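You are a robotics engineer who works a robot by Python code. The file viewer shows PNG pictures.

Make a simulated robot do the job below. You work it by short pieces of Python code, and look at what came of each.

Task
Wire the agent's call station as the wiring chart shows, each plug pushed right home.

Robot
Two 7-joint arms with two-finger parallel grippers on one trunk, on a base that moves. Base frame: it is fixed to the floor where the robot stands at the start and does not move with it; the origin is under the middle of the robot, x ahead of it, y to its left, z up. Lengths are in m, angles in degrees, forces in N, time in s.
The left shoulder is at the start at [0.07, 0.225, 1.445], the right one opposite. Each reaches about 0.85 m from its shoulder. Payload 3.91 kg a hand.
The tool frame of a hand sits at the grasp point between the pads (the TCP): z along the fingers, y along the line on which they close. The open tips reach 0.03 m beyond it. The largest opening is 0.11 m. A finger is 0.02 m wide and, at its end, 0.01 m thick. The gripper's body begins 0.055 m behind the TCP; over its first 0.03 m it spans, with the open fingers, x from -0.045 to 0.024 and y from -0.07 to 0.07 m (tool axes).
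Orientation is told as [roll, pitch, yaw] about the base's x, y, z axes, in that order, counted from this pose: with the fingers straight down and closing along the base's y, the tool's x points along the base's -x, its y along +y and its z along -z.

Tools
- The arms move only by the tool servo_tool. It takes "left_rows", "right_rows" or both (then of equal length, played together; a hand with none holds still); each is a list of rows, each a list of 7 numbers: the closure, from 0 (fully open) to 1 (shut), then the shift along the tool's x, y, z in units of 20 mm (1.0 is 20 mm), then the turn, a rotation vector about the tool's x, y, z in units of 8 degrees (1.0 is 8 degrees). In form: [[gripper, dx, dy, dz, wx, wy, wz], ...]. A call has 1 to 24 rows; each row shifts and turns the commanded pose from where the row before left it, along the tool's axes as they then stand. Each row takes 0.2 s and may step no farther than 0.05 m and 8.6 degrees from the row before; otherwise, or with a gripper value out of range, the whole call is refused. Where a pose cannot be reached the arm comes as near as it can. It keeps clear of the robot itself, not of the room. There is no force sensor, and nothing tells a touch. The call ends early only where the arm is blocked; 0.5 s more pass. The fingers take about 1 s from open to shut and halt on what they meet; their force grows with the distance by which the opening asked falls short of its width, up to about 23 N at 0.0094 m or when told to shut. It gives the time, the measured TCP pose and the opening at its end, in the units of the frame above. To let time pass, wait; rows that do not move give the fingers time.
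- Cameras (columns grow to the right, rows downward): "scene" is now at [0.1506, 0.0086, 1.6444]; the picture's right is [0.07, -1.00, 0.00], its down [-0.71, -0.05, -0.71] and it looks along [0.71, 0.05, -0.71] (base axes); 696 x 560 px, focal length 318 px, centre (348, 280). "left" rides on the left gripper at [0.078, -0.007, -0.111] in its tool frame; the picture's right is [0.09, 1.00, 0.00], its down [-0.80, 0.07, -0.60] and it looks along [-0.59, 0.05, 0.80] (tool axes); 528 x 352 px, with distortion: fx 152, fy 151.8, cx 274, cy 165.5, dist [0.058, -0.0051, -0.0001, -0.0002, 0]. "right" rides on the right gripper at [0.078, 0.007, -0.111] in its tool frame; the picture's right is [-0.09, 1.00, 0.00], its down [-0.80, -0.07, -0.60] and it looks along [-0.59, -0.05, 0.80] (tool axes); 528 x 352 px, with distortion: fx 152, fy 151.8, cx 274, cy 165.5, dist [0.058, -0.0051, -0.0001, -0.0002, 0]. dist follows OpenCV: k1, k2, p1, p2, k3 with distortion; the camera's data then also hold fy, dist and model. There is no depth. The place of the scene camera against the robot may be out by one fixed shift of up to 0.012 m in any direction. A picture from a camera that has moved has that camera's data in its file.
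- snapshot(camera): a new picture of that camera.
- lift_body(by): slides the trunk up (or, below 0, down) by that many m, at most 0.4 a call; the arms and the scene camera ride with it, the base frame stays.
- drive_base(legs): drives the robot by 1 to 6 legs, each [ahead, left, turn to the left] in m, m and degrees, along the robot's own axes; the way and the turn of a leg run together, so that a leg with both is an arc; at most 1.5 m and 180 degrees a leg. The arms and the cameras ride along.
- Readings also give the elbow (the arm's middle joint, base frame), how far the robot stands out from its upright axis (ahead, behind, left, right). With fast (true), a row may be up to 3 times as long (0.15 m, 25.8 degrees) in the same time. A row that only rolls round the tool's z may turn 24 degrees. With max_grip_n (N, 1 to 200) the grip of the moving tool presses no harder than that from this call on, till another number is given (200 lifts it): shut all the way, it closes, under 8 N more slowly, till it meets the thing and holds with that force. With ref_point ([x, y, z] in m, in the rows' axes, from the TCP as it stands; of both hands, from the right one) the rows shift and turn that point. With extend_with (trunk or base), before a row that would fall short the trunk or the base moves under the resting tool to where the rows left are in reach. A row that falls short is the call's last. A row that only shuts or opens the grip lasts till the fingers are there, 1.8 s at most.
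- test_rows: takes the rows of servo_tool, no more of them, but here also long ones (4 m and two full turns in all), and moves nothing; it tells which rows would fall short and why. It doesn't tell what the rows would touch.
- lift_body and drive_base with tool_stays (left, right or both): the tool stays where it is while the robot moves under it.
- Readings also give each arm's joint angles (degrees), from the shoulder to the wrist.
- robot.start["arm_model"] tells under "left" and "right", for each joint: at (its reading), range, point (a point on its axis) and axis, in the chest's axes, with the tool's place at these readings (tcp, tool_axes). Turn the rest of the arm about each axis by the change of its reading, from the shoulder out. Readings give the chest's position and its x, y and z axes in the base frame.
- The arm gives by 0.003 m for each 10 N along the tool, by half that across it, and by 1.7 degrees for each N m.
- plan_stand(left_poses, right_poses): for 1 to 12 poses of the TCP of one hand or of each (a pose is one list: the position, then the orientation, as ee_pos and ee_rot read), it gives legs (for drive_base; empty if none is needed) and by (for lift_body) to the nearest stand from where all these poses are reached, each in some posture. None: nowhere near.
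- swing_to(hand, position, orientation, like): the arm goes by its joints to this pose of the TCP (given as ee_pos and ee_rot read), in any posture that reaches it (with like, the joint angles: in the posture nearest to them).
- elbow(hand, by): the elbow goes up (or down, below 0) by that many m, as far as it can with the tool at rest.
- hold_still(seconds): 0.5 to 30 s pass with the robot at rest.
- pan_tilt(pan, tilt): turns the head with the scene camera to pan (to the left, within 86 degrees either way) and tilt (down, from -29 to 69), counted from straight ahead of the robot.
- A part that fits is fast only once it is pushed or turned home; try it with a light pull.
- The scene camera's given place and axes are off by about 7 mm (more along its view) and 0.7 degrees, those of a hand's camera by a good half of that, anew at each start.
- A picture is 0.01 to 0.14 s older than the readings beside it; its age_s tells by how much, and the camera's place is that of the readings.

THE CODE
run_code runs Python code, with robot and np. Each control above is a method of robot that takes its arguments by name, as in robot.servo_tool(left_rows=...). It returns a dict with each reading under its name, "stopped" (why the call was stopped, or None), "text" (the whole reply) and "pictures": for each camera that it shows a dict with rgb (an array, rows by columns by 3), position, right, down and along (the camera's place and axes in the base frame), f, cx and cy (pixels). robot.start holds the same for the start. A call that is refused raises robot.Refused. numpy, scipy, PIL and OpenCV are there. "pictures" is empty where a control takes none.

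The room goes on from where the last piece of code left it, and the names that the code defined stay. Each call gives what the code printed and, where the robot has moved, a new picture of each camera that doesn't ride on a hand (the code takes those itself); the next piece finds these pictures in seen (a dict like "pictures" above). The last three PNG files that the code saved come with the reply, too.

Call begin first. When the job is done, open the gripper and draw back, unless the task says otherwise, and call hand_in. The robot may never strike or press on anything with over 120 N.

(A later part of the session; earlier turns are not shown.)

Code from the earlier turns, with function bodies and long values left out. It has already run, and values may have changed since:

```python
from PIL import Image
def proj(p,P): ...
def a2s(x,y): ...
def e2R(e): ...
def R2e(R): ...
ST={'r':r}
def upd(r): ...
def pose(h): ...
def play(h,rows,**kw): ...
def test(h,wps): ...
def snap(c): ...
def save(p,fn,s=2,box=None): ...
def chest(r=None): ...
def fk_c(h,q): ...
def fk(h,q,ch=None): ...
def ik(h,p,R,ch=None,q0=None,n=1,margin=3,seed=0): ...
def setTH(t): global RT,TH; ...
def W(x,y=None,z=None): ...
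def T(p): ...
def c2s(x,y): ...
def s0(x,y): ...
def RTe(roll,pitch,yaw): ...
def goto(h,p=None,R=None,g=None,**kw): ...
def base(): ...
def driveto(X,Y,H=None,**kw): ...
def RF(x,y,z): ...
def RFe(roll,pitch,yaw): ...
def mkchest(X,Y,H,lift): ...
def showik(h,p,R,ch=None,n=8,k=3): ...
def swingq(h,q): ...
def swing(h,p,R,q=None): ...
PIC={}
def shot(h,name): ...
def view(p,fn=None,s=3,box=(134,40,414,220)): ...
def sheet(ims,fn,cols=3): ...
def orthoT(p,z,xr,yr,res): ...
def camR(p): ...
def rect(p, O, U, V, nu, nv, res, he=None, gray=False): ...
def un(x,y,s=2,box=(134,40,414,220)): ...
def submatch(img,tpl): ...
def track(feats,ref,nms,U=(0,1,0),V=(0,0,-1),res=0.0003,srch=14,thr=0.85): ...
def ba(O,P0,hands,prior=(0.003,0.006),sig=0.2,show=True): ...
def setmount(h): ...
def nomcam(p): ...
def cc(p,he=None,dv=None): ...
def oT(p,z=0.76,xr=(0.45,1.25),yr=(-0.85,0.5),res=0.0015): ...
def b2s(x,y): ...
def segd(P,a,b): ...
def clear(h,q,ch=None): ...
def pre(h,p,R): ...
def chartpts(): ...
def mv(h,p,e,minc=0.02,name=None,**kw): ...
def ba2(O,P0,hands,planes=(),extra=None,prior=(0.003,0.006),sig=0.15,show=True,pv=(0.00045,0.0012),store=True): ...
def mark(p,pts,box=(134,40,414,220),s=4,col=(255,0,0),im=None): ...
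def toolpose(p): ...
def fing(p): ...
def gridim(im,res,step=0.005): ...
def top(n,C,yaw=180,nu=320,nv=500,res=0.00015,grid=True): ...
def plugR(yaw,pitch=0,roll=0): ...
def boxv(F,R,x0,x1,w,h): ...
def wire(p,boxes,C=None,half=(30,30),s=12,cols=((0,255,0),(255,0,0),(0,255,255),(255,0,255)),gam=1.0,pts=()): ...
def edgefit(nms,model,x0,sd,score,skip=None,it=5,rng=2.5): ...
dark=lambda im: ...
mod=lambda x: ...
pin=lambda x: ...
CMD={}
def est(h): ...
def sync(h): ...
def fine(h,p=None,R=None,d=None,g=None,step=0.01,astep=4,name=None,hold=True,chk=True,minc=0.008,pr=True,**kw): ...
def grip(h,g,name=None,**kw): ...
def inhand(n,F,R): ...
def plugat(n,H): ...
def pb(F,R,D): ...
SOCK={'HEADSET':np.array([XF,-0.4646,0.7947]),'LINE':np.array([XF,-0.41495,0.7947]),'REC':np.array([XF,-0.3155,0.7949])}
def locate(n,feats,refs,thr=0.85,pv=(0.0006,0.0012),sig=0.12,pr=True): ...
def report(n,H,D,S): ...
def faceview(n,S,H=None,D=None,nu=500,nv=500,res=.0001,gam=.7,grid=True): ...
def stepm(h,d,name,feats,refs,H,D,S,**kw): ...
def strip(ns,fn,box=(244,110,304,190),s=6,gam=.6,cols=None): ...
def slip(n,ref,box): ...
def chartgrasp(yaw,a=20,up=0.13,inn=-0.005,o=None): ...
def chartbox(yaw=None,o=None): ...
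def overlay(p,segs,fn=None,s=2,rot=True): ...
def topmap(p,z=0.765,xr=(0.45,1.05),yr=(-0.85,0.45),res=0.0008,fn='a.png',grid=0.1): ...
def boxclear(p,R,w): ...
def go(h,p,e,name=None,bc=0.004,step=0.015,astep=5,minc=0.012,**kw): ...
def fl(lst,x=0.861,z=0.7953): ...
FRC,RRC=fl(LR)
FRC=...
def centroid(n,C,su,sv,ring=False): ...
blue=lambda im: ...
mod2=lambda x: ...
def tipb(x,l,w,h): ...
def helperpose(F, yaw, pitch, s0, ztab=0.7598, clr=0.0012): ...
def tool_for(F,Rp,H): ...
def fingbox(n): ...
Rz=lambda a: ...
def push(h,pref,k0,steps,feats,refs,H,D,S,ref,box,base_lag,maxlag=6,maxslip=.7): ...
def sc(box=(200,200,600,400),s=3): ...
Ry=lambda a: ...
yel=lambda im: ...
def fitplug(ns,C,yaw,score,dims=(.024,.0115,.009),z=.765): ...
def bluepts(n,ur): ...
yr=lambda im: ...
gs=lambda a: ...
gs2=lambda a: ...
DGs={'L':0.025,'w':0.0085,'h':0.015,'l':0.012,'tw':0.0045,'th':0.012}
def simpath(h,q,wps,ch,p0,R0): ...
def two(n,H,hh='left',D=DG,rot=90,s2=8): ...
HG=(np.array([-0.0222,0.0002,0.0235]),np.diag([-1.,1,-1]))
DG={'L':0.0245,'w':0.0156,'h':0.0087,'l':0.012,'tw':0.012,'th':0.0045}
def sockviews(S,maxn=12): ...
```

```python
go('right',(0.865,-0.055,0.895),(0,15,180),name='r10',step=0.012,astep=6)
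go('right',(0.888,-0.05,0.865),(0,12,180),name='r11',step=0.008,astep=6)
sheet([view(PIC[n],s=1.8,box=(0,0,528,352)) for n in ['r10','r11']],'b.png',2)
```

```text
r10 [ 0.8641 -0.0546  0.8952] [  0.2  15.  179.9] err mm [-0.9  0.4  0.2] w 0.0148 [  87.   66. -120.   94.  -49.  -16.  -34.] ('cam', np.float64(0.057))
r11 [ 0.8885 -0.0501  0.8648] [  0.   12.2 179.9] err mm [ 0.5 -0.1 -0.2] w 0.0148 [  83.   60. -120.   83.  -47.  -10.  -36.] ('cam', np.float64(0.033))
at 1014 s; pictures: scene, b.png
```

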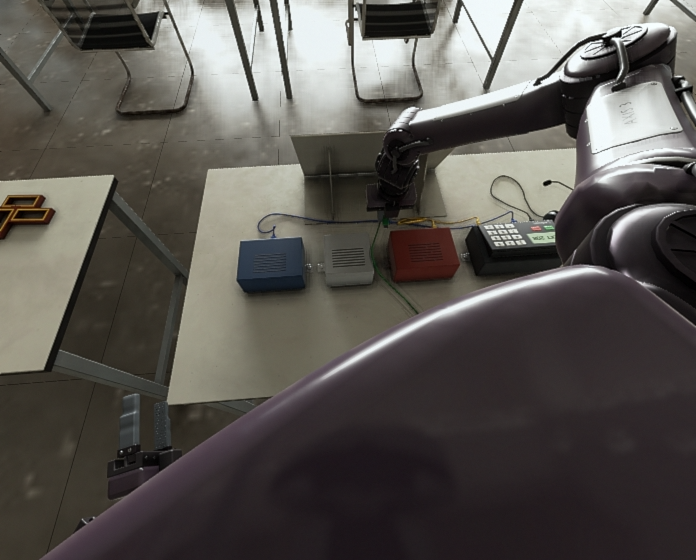

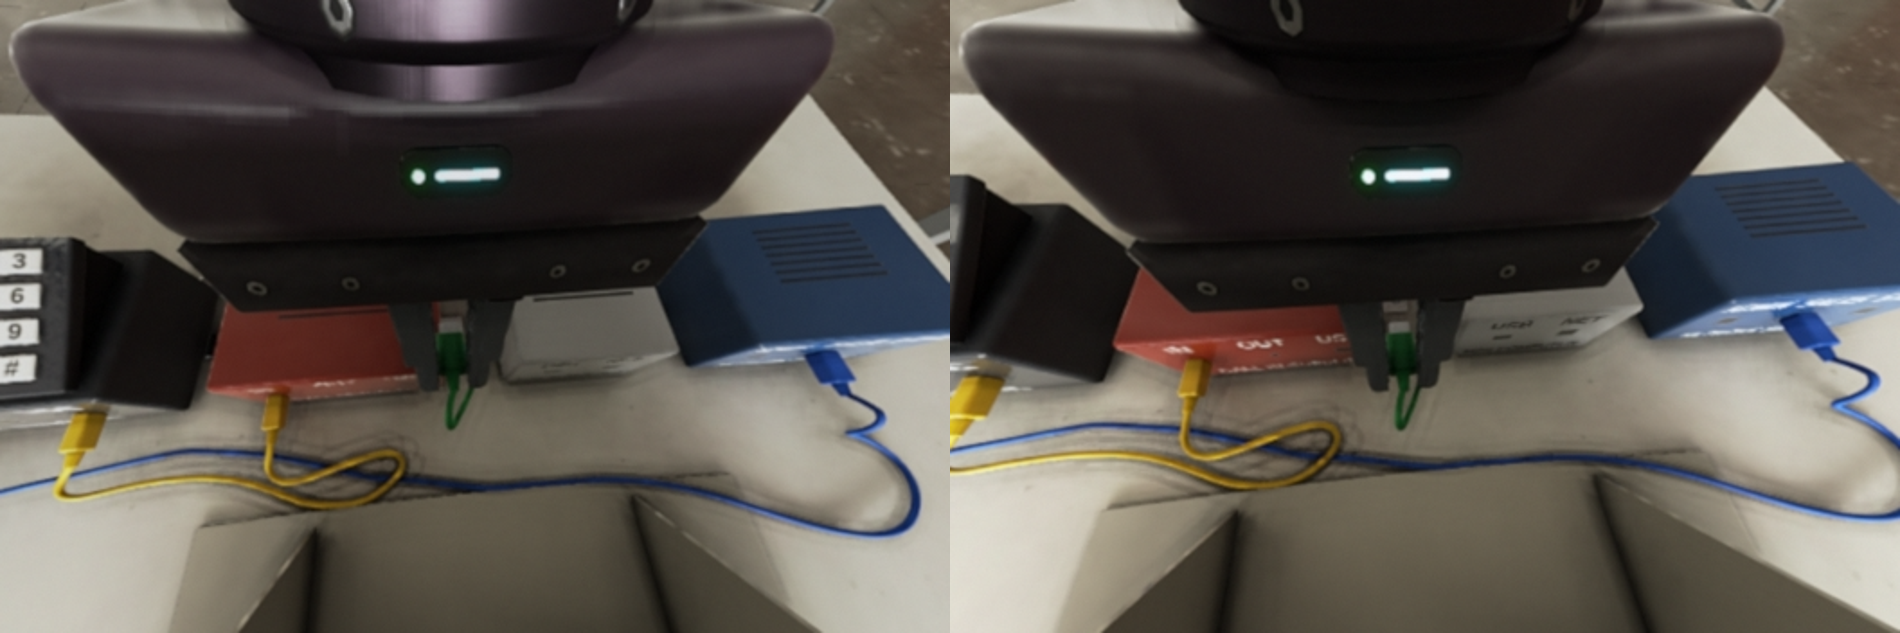

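```python
S=np.array(SOCK['RUSB'])
fine('right',(0.896,-0.055,0.835),(0,8,180),name='r12',step=0.008)
fine('right',(0.899,-0.091,0.826),(0,4,180),name='r13',step=0.008)
fine('right',(0.900,-0.091,0.8192),(0,0,180),name='r14',step=0.005)
O=locate('r14',FRC,RRC);report('r14',HG,DG,S)
sheet([wire(PIC['r14'],pb(*plugat('r14',HG),DG),half=(100,45),s=9,gam=0.7,pts=[S]+[f[0] for f in FRC])],'a.png',1)
```

```text
r12 [ 0.8947 -0.0537  0.8343] [  0.2   8.1 179.9] err mm [-1.3  1.3 -0.7] w 0.0148 [  78.   54. -120.   73.  -46.   -3.  -38.] ('cam', np.float64(0.035))
r13 [ 0.8988 -0.0894  0.8265] [ -0.2   4.2 179.9] err mm [-0.2  1.6  0.5] w 0.0148 [  77.   56. -120.   68.  -46.    4.  -42.] ('cam', np.float64(0.031))
r14 [ 0.9    -0.0899  0.8198] [  0.    0.1 180. ] err mm [-0.   1.1  0.6] w 0.0148 [  76.   52. -120.   61.  -48.   10.  -44.] ('cam', np.float64(0.029))
r14 feats [2, 3, 4, 9, 10, 13, 14, 15] rms 0.1 dv [ 0.7  0.   0.5  0.  -0.3  0.2]
r14 tip-sock mm [4.47 0.42 0.44] front-sock [16.47  0.41  0.46] axis [-1.     0.001 -0.002]
at 1019 s; pictures: scene, a.png
```

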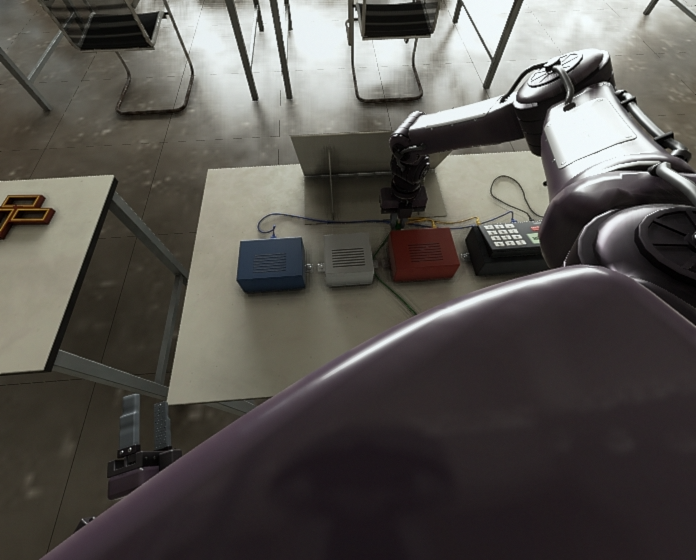

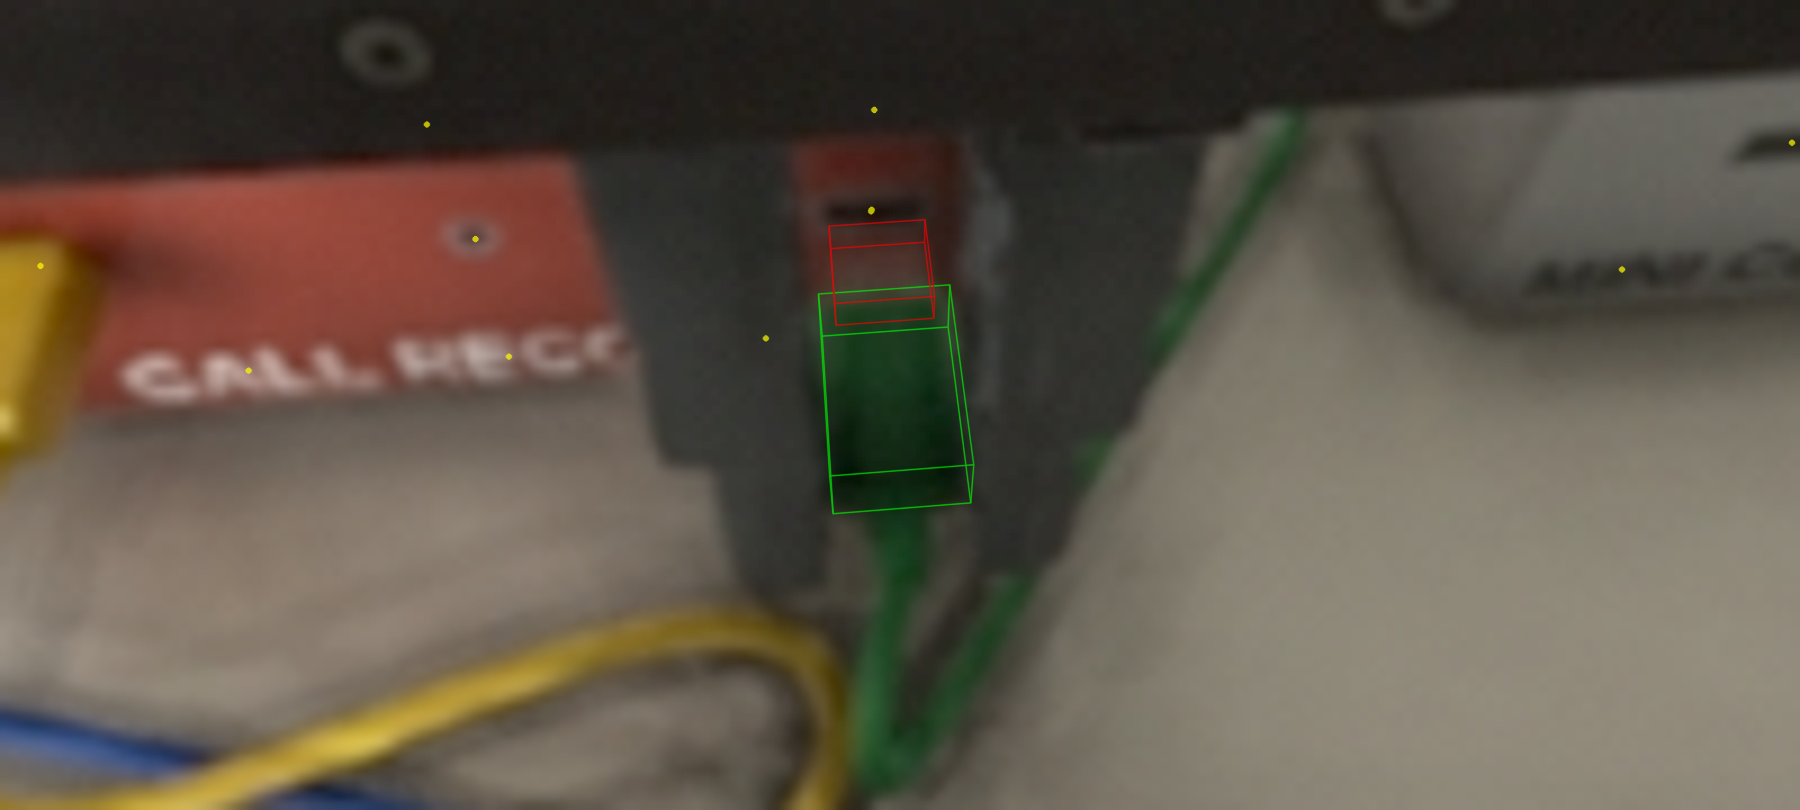

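```python
FU,RU=fl([(-0.1411,-0.0005,0.012,0.012,'r14'),(-0.178,-0.0258,0.034,0.013,'r14'),(-0.148,-0.0269,0.022,0.013,'r14'),(0.029,0.0004,0.022,0.013,'r14'),(0.0182,-0.0255,0.03,0.012,'r14'),(0.0792,0.0005,0.022,0.016,'r14'),(0.0521,-0.0258,0.034,0.012,'r14')])
e=stepm('right',[-3.2,-0.1,-0.4],'r15',FU,RU,HG,DG,S)
c=cc(PIC['r15']);F,R=plugat('r15',HG);print(proj(c,W(F-0.0245*R[:,0])),proj(c,W(F-0.035*R[:,0])))
uv=proj(c,W(F-0.028*R[:,0]));BOXR=(int(uv[0])-6,int(uv[1])-7,int(uv[0])+6,int(uv[1])+7);print(BOXR)
bl=(CMD['right'][0]-toolpose(PIC['r15'])[0])[0]*1000
ns=push('right','r',16,[[-2,0,0],[-2,0,0],[-2,0,0],[-2,0,0]],FU,RU,HG,DG,S,'r15',BOXR,bl,maxlag=3.0)
sheet([wire(PIC[n],pb(*plugat(n,HG),DG),C=S+[0.012,0,0],half=(19,32),s=10,gam=0.6,pts=[S]) for n in ['r15']+ns],'a.png',5)
```

```text
r15 [ 0.8964 -0.089   0.8197] [  0.    0.1 180. ] err mm [-0.4  2.1  0.9] w 0.0148 [  76.   52. -120.   62.  -48.   10.  -44.] ('cam', np.float64(0.031))
r15 feats [1, 2, 3, 4, 5, 6] rms 0.1 dv [ 1.3 -0.7 -0.4  0.7  0.3  0.1]
r15 tip-sock mm [1.96 0.45 0.48] front-sock [13.96  0.45  0.52] axis [-1.     0.    -0.003]
    cmd-actual mm [-0.3 -0.7 -0.7]
[275.2747 145.0869] [274.3374 135.3309]
(268, 134, 280, 148)
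r16 nf 6 front-sock [11.97  0.56 -0.6 ] axis [ 0.002 -0.002] lag 0.0 slip [-0.1899999976158142, 0.03999999910593033, 0.97] w 0.0148
r17 nf 7 front-sock [ 9.98  0.04 -0.65] axis [ 0.002 -0.003] lag 0.0 slip [0.05000000074505806, 0.05000000074505806, 0.98] w 0.0148
r18 nf 7 front-sock [ 8.64  0.47 -0.22] axis [ 0.001 -0.003] lag 0.7 slip [-0.17000000178813934, 0.05999999865889549, 0.98] w 0.0148
r19 nf 6 front-sock [ 7.52  0.26 -0.38] axis [ 0.002 -0.005] lag 1.5 slip [-0.05999999865889549, 0.0, 0.99] w 0.0148
at 1024 s; pictures: scene, a.png
```

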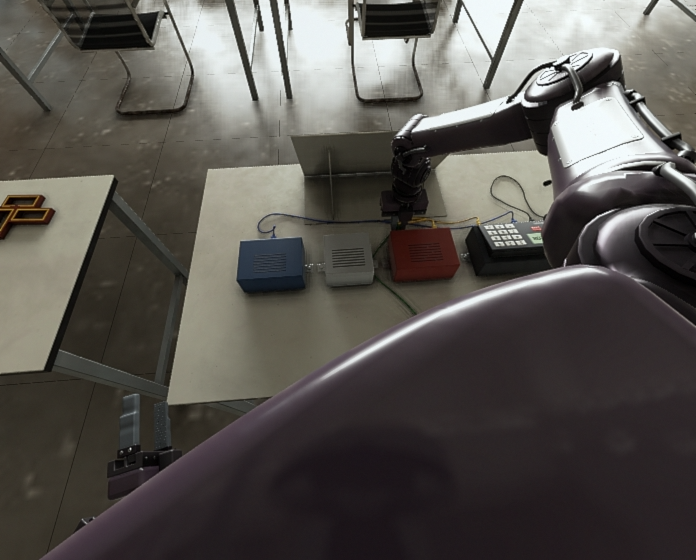

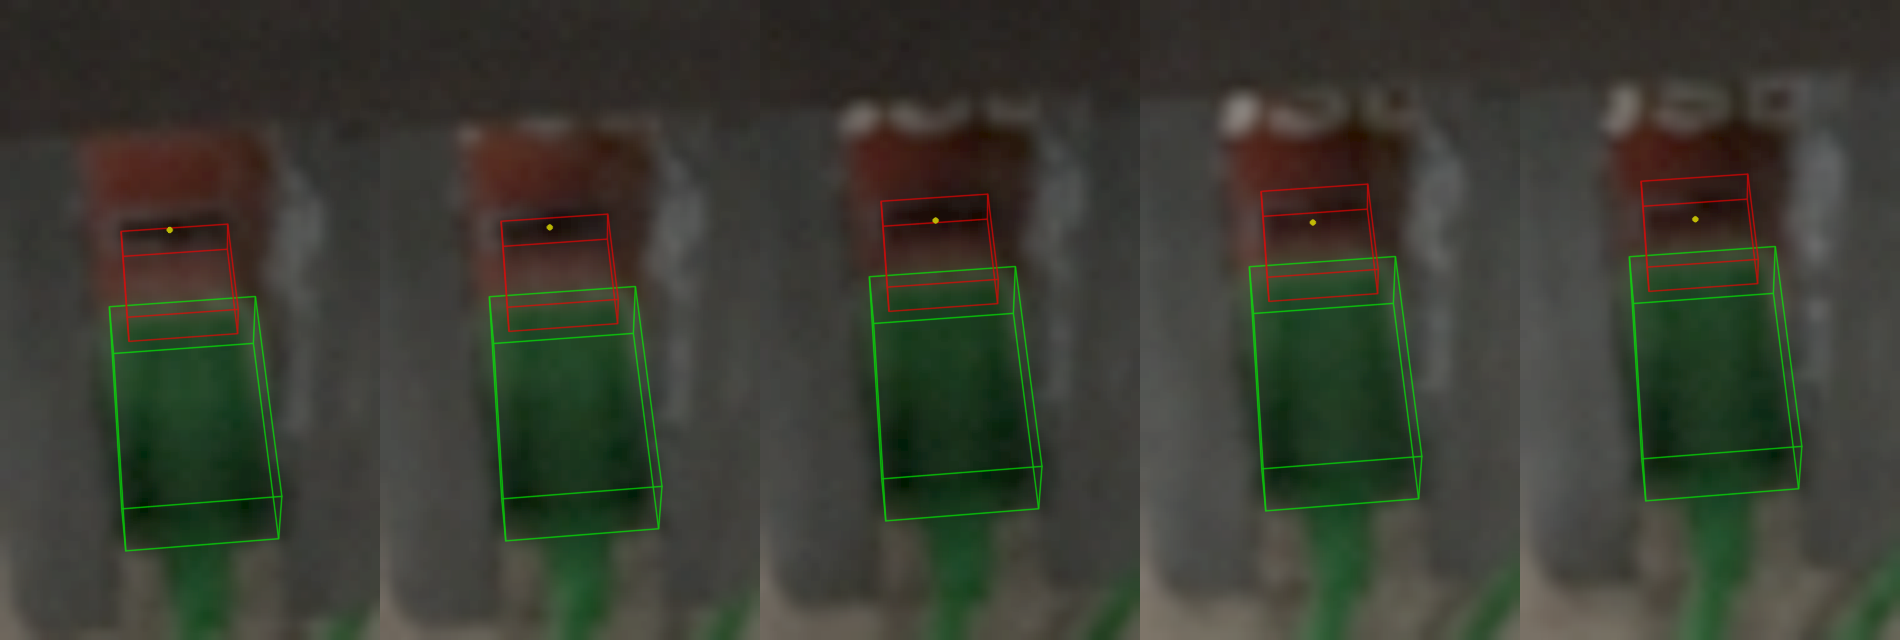

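```python
ns=push('right','r',20,[[-2,0,0],[-2,0,0],[-2,0,0],[-2,0,0]],FU,RU,HG,DG,S,'r15',BOXR,bl,maxlag=5.5)
sheet([wire(PIC[n],pb(*plugat(n,HG),DG),C=S+[0.012,0,0],half=(19,32),s=10,gam=0.6,pts=[S]) for n in ns],'a.png',4)
```

```text
r20 nf 6 front-sock [ 6.48  0.34 -0.3 ] axis [ 0.003 -0.01 ] lag 2.4 slip [-0.1899999976158142, 0.03999999910593033, 0.98] w 0.0148
r21 nf 5 front-sock [ 5.47  0.18 -0.12] axis [ 0.003 -0.012] lag 3.3 slip [-0.12999999523162842, 0.30000001192092896, 0.96] w 0.0148
r22 nf 7 front-sock [ 4.85  0.03 -0.15] axis [ 0.004 -0.017] lag 4.6 slip [-0.07999999821186066, 0.25999999046325684, 0.96] w 0.0148
r23 nf 6 front-sock [ 4.19  0.06 -0.08] axis [ 0.004 -0.019] lag 5.8 slip [-0.09000000357627869, 0.20000000298023224, 0.97] w 0.0148
at 1027 s; pictures: scene, a.png
```

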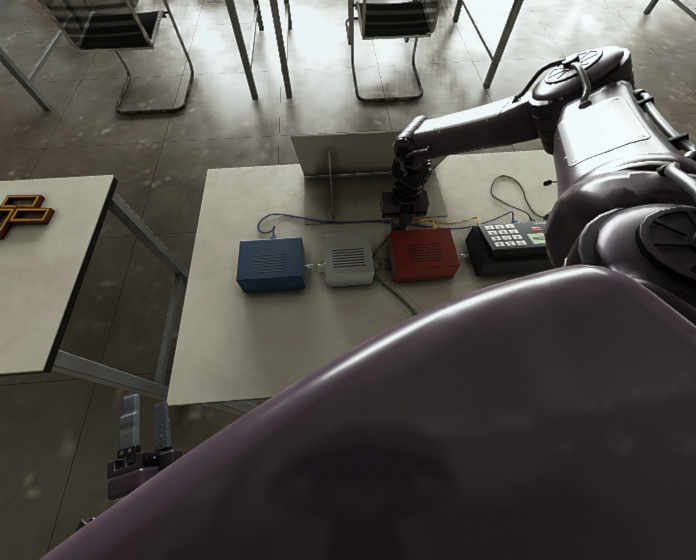

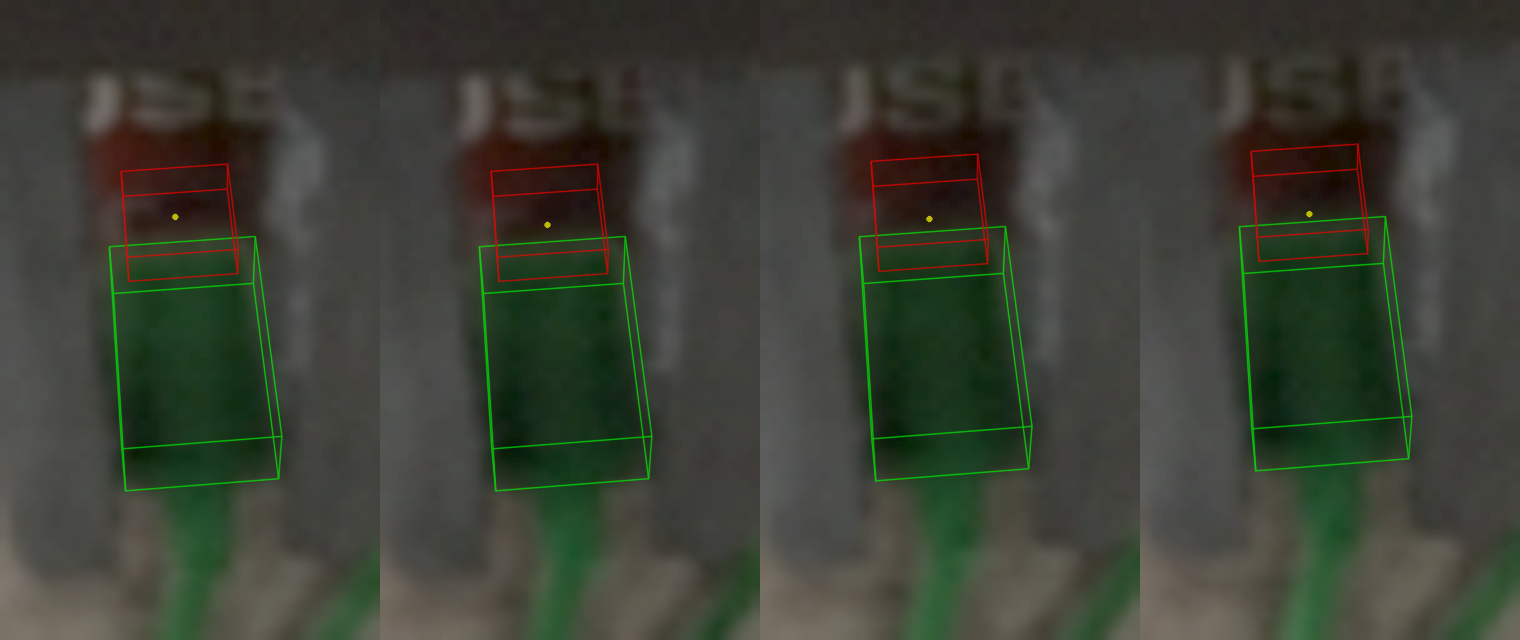

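```python
ns=push('right','r',24,[[-2,0,0],[-2,0,0],[-2,0,0]],FU,RU,HG,DG,S,'r15',BOXR,bl,maxlag=7.5)
sheet([wire(PIC[n],pb(*plugat(n,HG),DG),C=S+[0.012,0,0],half=(25,32),s=10,gam=0.55,pts=[S]) for n in ns],'a.png',3)
```

```text
r24 nf 5 front-sock [ 0.17  0.16 -0.01] axis [ 0.003 -0.016] lag 3.9 slip [-0.05999999865889549, 0.6200000047683716, 0.96] w 0.0148
r25 nf 6 front-sock [ 0.2   0.18 -0.06] axis [ 0.003 -0.021] lag 5.8 slip [-0.1899999976158142, 0.5299999713897705, 0.96] w 0.0148
r26 nf 6 front-sock [0.18 0.18 0.02] axis [ 0.003 -0.027] lag 7.7 slip [-0.23000000417232513, 0.38999998569488525, 0.97] w 0.0148
at 1030 s; pictures: scene, a.png
```

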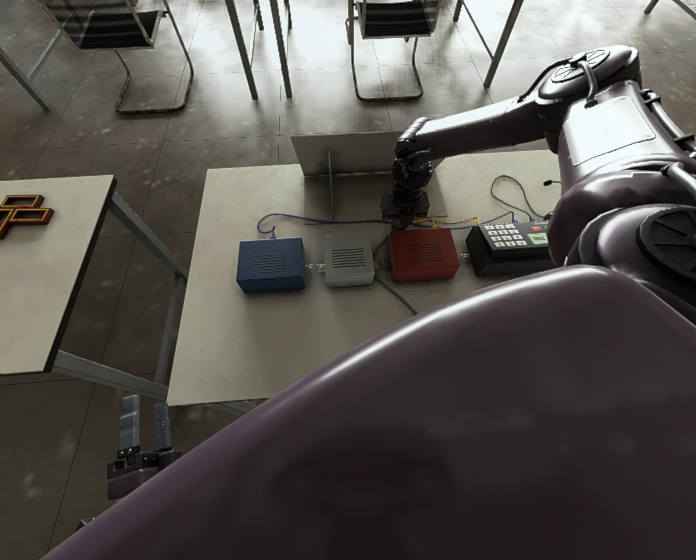

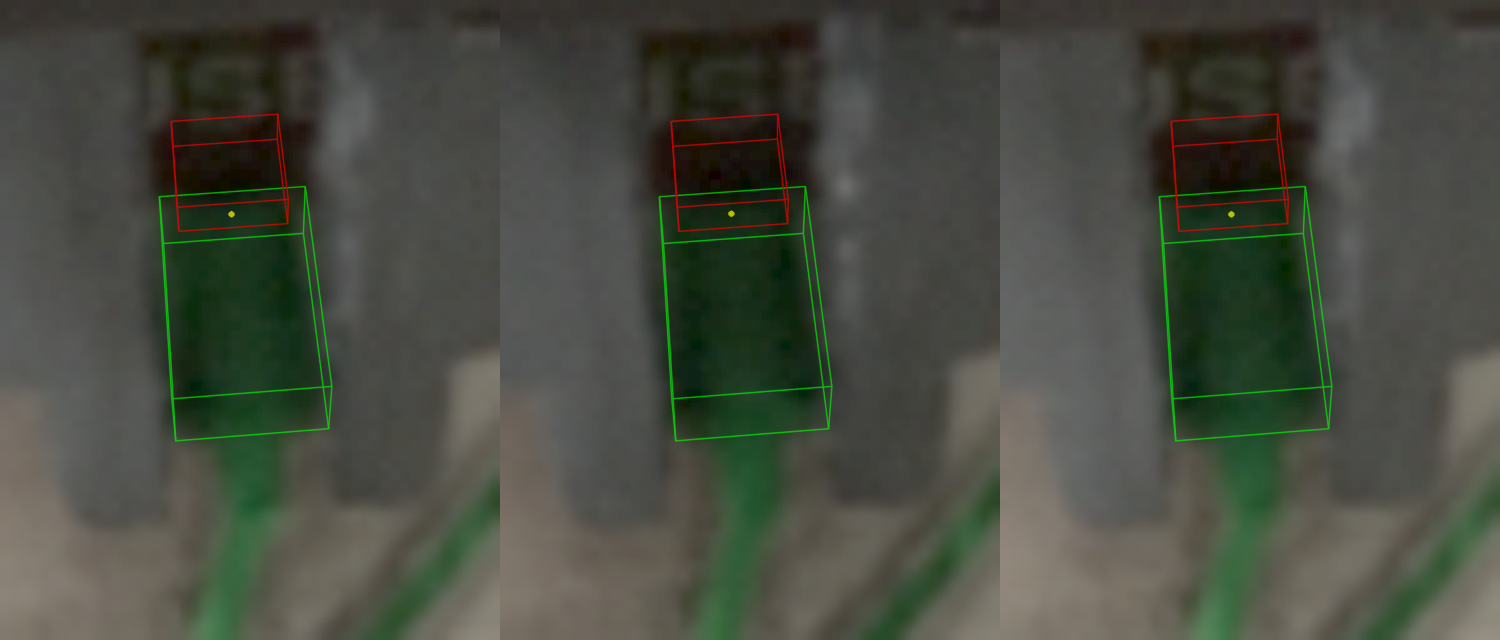

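```python
ns=push('right','r',27,[[7.7,0,0],[1.5,0,0],[-6.5,0,0],[4.7,0,0]],FU,RU,HG,DG,S,'r15',BOXR,bl,maxlag=9.0,maxslip=2)
grip('right',0.76,'r31')
fine('right',d=[0.0,0,0.025],name='r32',step=0.006)
fine('right',(0.882,-0.09,0.865),(0,10,180),name='r33',step=0.008)
for n in ['r31','r32','r33']: locate(n,FU,RU)
sheet([wire(PIC[n],pb(S,plugR(180),DG)[:1],C=S+[0.012,0,0],half=(28,32),s=10,gam=0.6,pts=[S]) for n in ['r31','r32','r33']],'a.png',3)
view(PIC['r33'],'b.png',s=2.5,box=(0,0,528,352))
```

```text
r27 nf 4 front-sock [-0.22  0.51 -0.53] axis [ 0.002 -0.005] lag 0.1 slip [-0.03999999910593033, 0.6100000143051147, 0.94] w 0.0148
r28 nf 5 front-sock [-0.06  0.22 -0.2 ] axis [ 0.002 -0.003] lag -1.2 slip [-0.20000000298023224, 0.46000000834465027, 0.96] w 0.0148
r29 nf 4 front-sock [-0.21  0.5  -0.52] axis [ 0.002 -0.013] lag 4.9 slip [-0.18000000715255737, 0.4000000059604645, 0.96] w 0.0148
r30 nf 5 front-sock [-0.01  0.15 -0.21] axis [ 0.002 -0.004] lag 0.6 slip [-0.019999999552965164, 0.23999999463558197, 0.97] w 0.0148
r31 [ 0.8825 -0.0905  0.819 ] err mm [0.3 0.6 0.2] w 0.0262
r32 [ 0.8825 -0.0903  0.8438] [ -0.    0.1 179.8] err mm [0.3 0.8 0. ] w 0.0262 [  80.   57. -121.   70.  -50.    7.  -42.] ('cam', np.float64(0.032))
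r33 [ 0.8826 -0.0895  0.8649] [  0.2   9.7 179.9] err mm [ 0.6  0.5 -0.1] w 0.0262 [  83.   64. -121.   83.  -47.   -6.  -40.] ('cam', np.float64(0.032))
r31 feats [0, 1, 3, 4, 5, 6] rms 0.08 dv [ 1.  -0.1  0.1  0.2  0.2 -1. ]
r32 feats [3, 4, 5, 6] rms 0.07 dv [ 0.5  0.1  0.5  0.2  0.7 -0.4]
r33 feats [2, 3, 4, 5, 6] rms 0.09 dv [ 0.2 -0.  -0.3  0.3  0.2 -0.5]
at 1040 s; pictures: scene, a.png, b.png
```

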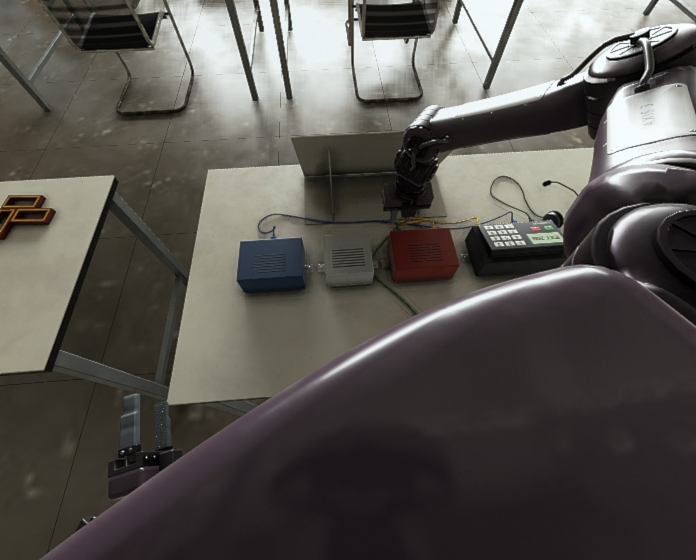

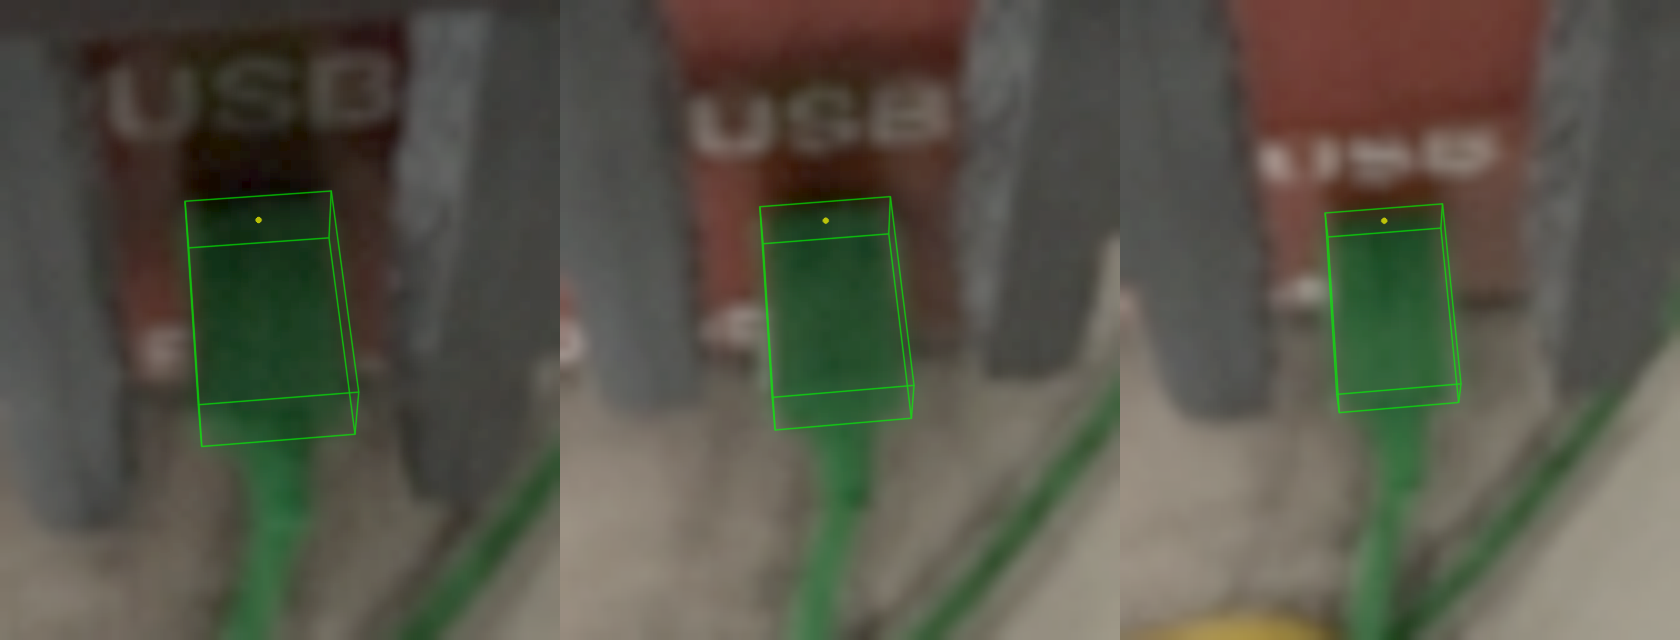

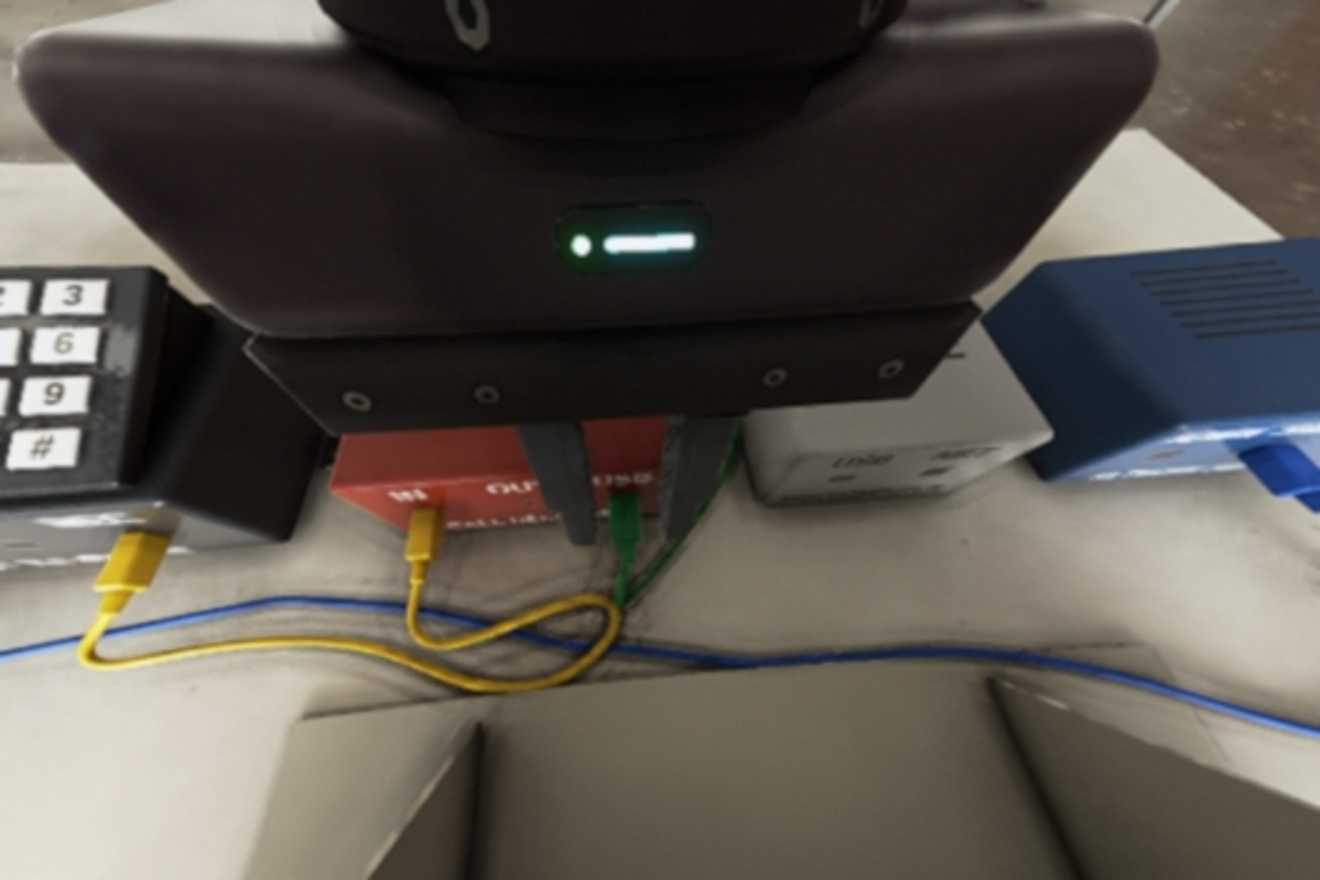

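```python
go('right',(0.85,-0.09,0.895),(0,15,180),name='_a',step=0.015)
go('right',(0.72,-0.09,0.93),(0,5,190),name='_a',step=0.02)
grip('right',0.4)
go('right',(0.63,-0.11,0.87),(0,0,220),name='t0',step=0.02)
view(PIC['t0'],'b.png',s=2.5,box=(0,0,528,352))
topmap(PIC['t0'],z=0.765,xr=(0.56,0.78),yr=(-0.22,0.02),res=0.00025,fn='a.png',grid=0.02)
```

```text
_a [ 0.851  -0.088   0.8963] [ -0.3  14.9 179.9] err mm [1.  2.  1.3] w 0.0262 [  86.   73. -120.   98.  -48.  -17.  -38.] ('cam', np.float64(0.071))
_a [ 0.7199 -0.0875  0.9304] [  -0.1    5.2 -170.3] err mm [-0.1  2.5  0.4] w 0.0262 [  88.   86. -117.  121.  -61.  -19.  -38.] ('cam', np.float64(0.183))
 [ 0.7202 -0.0871  0.9302] err mm [0.2 2.9 0.2] w 0.0661
t0 [ 0.6297 -0.1105  0.8698] [   0.1    0.1 -139.9] err mm [-0.3 -0.5 -0.2] w 0.0661 [  77.   87. -124.  124.  -48.  -25.  -72.] ('cam', np.float64(0.279))
at 1048 s; pictures: scene, b.png, a.png
```

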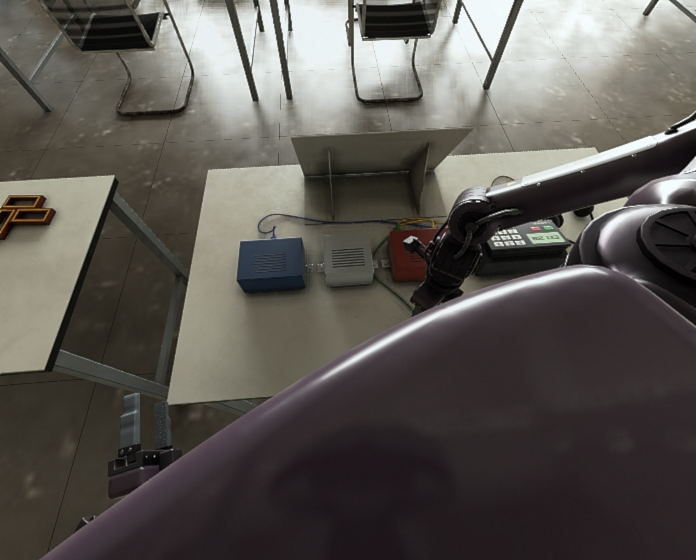

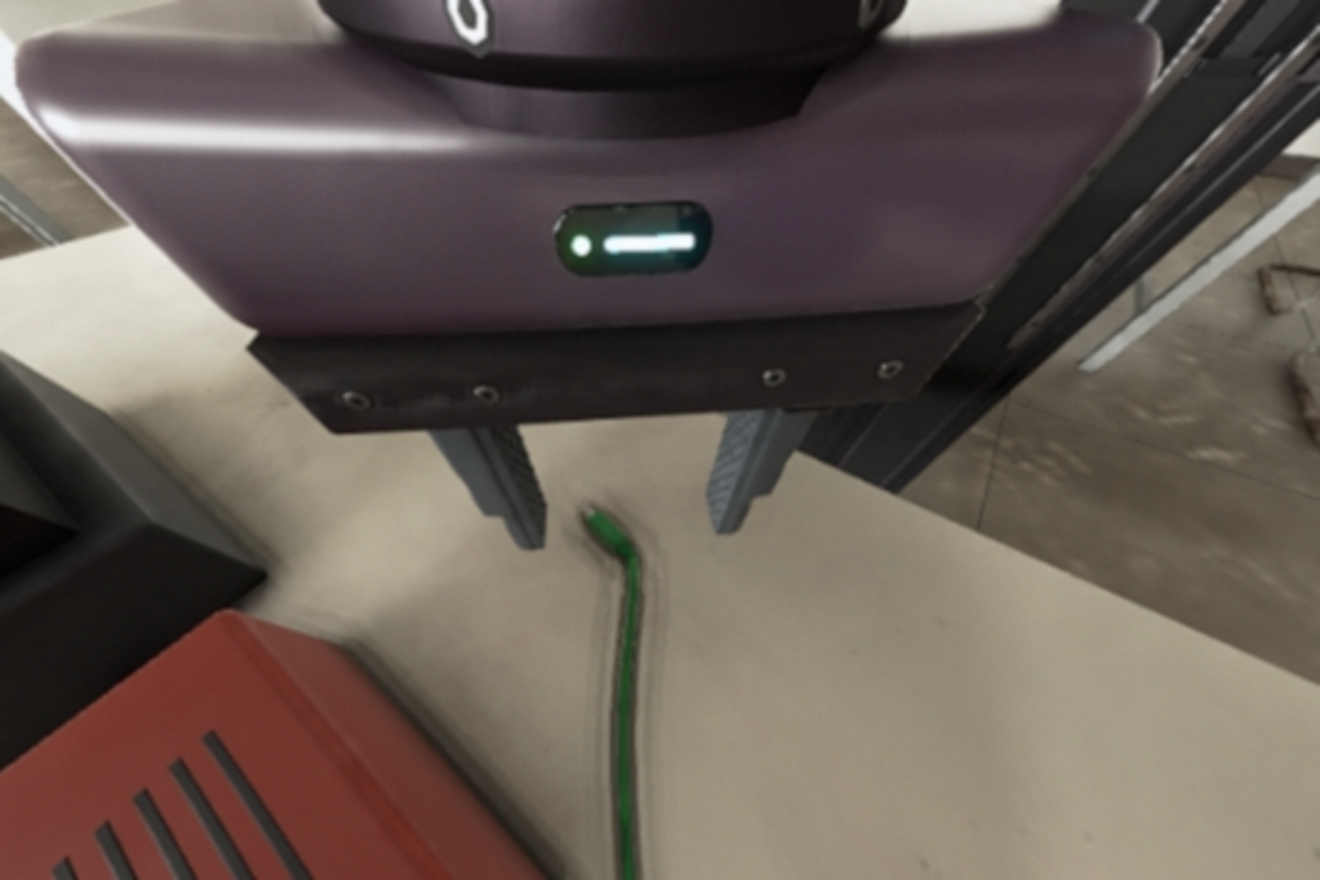

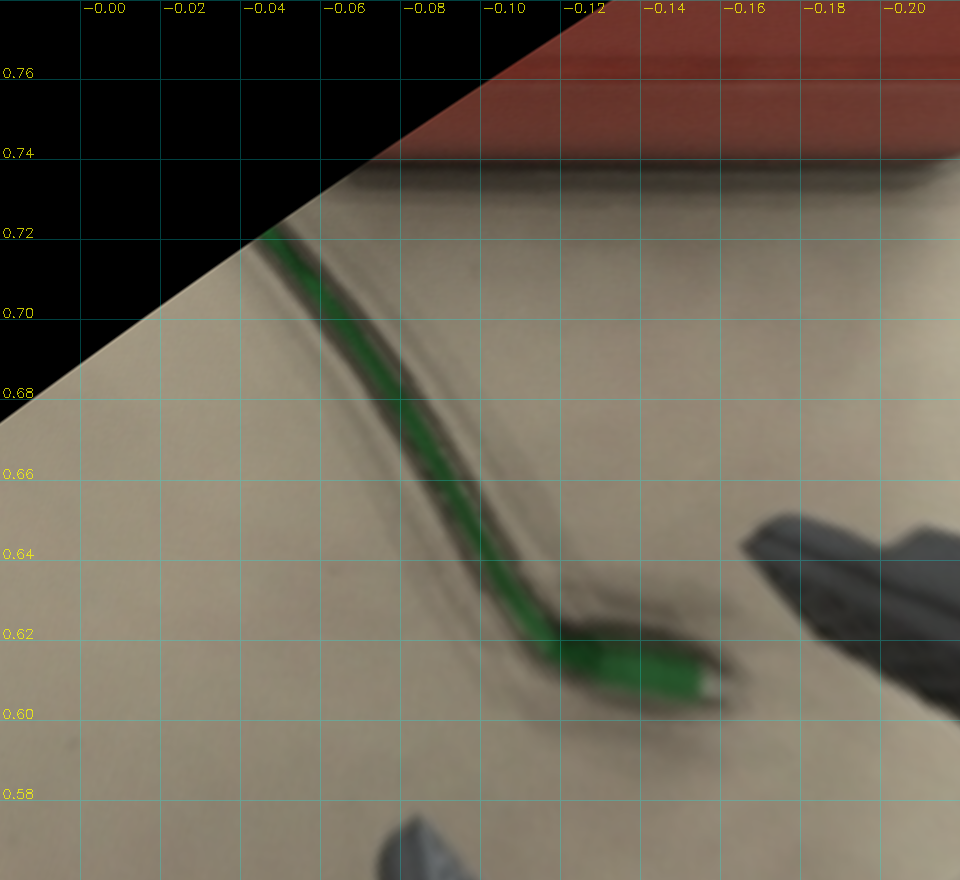

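```python
go('right',(0.612,-0.135,0.82),(0,0,215),name='t1',step=0.015)
go('right',(0.612,-0.14,0.818),(0,0,258),name='t2',step=0.015,astep=7)
go('right',(0.615,-0.14,0.82),(0,-10,170),name='t3',step=0.015,astep=7)
x=edgefit(['t1','t2','t3'],mod2,np.array([0.612,-0.152,0.767,-102,0.0245,0.009,0.015,0,0]),[.003,.003,.002,5,.0005,.003,.003,10,2],gs2,rng=3);print(x)
sheet([wire(PIC[n],[mod2(x),tipb(x,0.011,0.0045,0.012)],half=(26,28),s=12,gam=0.7) for n in ['t1','t2','t3']],'a.png',3)
```

```text
t1 [ 0.6127 -0.134   0.8204] [  -0.1   -0.2 -145. ] err mm [0.7 1.  0.4] w 0.0661 [  63.   84. -122.  118.  -36.  -26.  -74.] ('cam', np.float64(0.301))
t2 [ 0.6114 -0.1396  0.8172] [   0.    -0.1 -102. ] err mm [-0.6  0.4 -0.8] w 0.0661 [  61.   85. -121.  118.  -34.  -27. -118.] ('body', np.float64(0.283))
t3 [ 0.6131 -0.1399  0.8208] [ -0.  -10.  170.1] err mm [-1.9  0.1  0.8] w 0.0661 [  57.   84. -111.  113.  -44.  -13.  -29.] ('cam', np.float64(0.266))
edges 158 rms 0.8369953300746474
[   0.6135   -0.1506    0.7694 -102.2598    0.0249    0.009     0.0125   -3.0113    6.3144]
at 1056 s; pictures: scene, a.png
```

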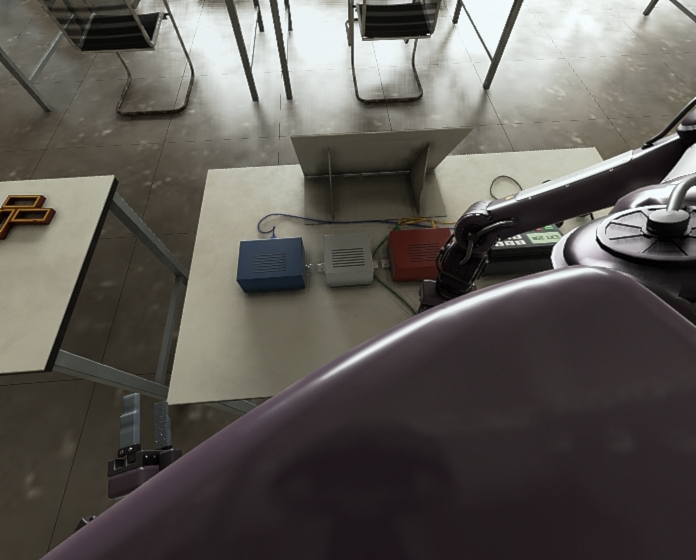

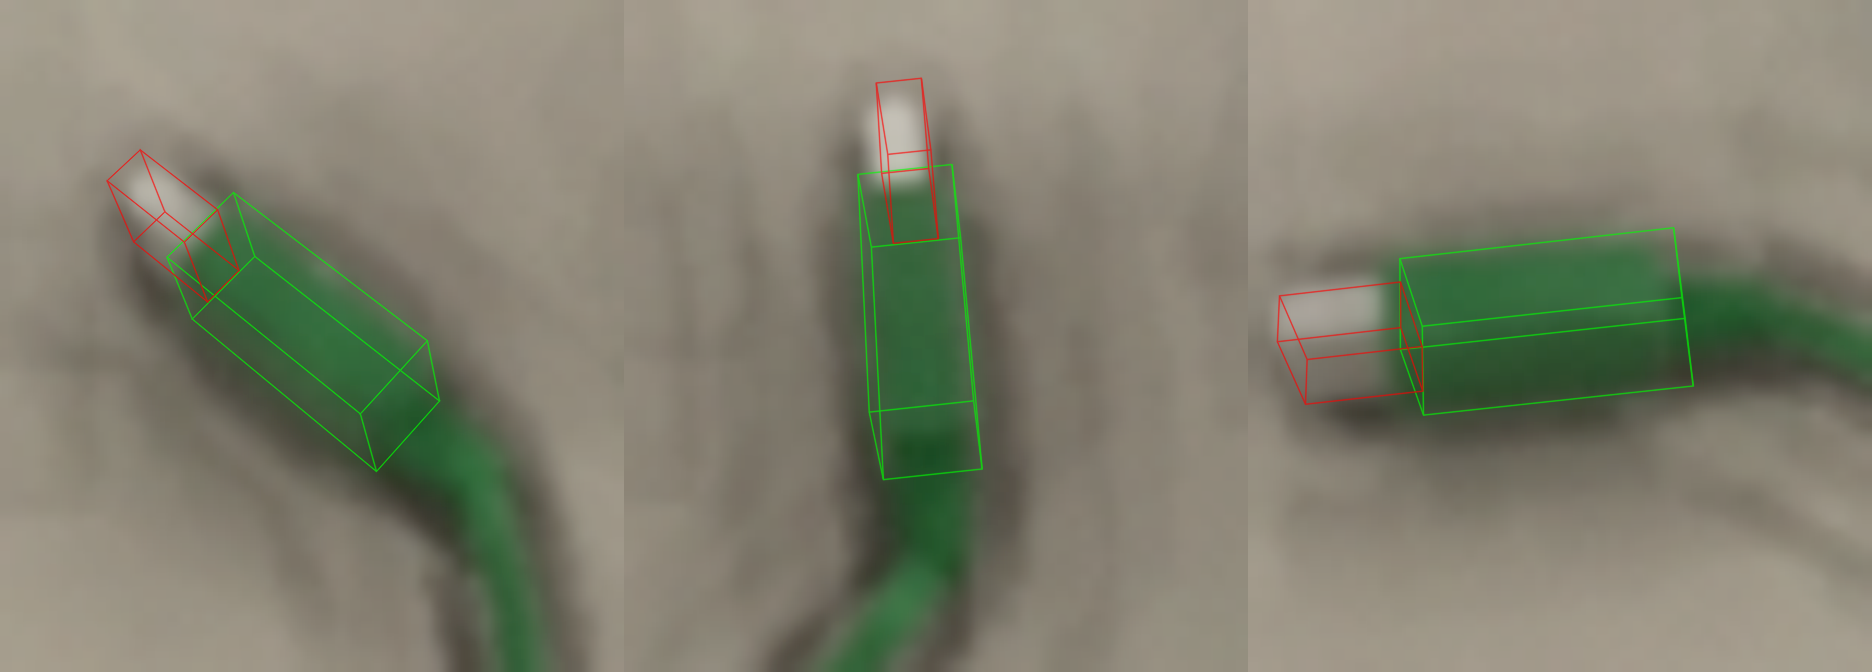

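```python
go('right',(0.62,-0.14,0.90),(0,0,150),name='_a',step=0.02,astep=7)
driveto(0.24,-0.05,0,tool_stays='right');sync('right');sync('left');print(CMD['right'][0],R2e(CMD['right'][1]),ST['r']['right_joint angles'],CMD['left'][0])
upd(robot.pan_tilt(pan=0,tilt=62))
FB=np.array([0.6132,-0.152,0.7677]);RB=plugR(-102)
go('right',(0.612,-0.165,0.86),(0,0,110),name='_a',step=0.02,astep=7)
go('right',(0.612,-0.162,0.817),(0,0,110),name='t4',step=0.015,astep=7)
go('right',(0.612,-0.162,0.817),(0,0,48),name='t5',step=0.015,astep=7)
go('right',(0.612,-0.162,0.813),(0,-18,78),name='t6',step=0.015,astep=7)
DGs={'L':0.0245,'w':0.0087,'h':0.0156,'l':0.010,'tw':0.0045,'th':0.012}
sheet([wire(PIC[n],pb(FB,RB,DGs),half=(26,28),s=12,gam=0.7) for n in ['t4','t5','t6']],'a.png',3)
```

```text
_a [ 0.6194 -0.1394  0.9012] [  0.1   0.2 150.1] err mm [-0.6  0.6  1.2] w 0.0661 [  64.   98. -108.  131.  -53.  -24.   -6.] ('cam', np.float64(0.279))
base [ 0.2388 -0.0534  0.2   ]
[ 0.6194 -0.1367  0.9018] [ -0.2443  -0.1606 150.2702] [74.1, 30.1, -102.2, 105.2, -73.5, -18.6, 13.7] [0.5759 0.1567 0.9457]
Traceback (most recent call last):
  File "code151", line 5, in <module>
    go('right',(0.612,-0.165,0.86),(0,0,110),name='_a',step=0.02,astep=7)
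    ~~^^^^^^^^^^^^^^^^^^^^^^^^^^^^^^^^^^^^^^^^^^^^^^^^^^^^^^^^^^^^^^^^^^^
  File "code51", line 11, in go
    return fine(h,p,R,name=name,step=step,astep=astep,minc=minc,**kw)
  File "code31", line 17, in fine
    if w[1]<minc or err>0.004: raise Exception(f'no go {w} {err} {q}')
                               ^^^^^^^^^^^^^^^^^^^^^^^^^^^^^^^^^^^^^^^
Exception: no go ('body', np.float64(0.264)) 0.2304 [ 14.  -6. -18.  10.   7. 112.  -6.]
at 1066 s; pictures: scene
```

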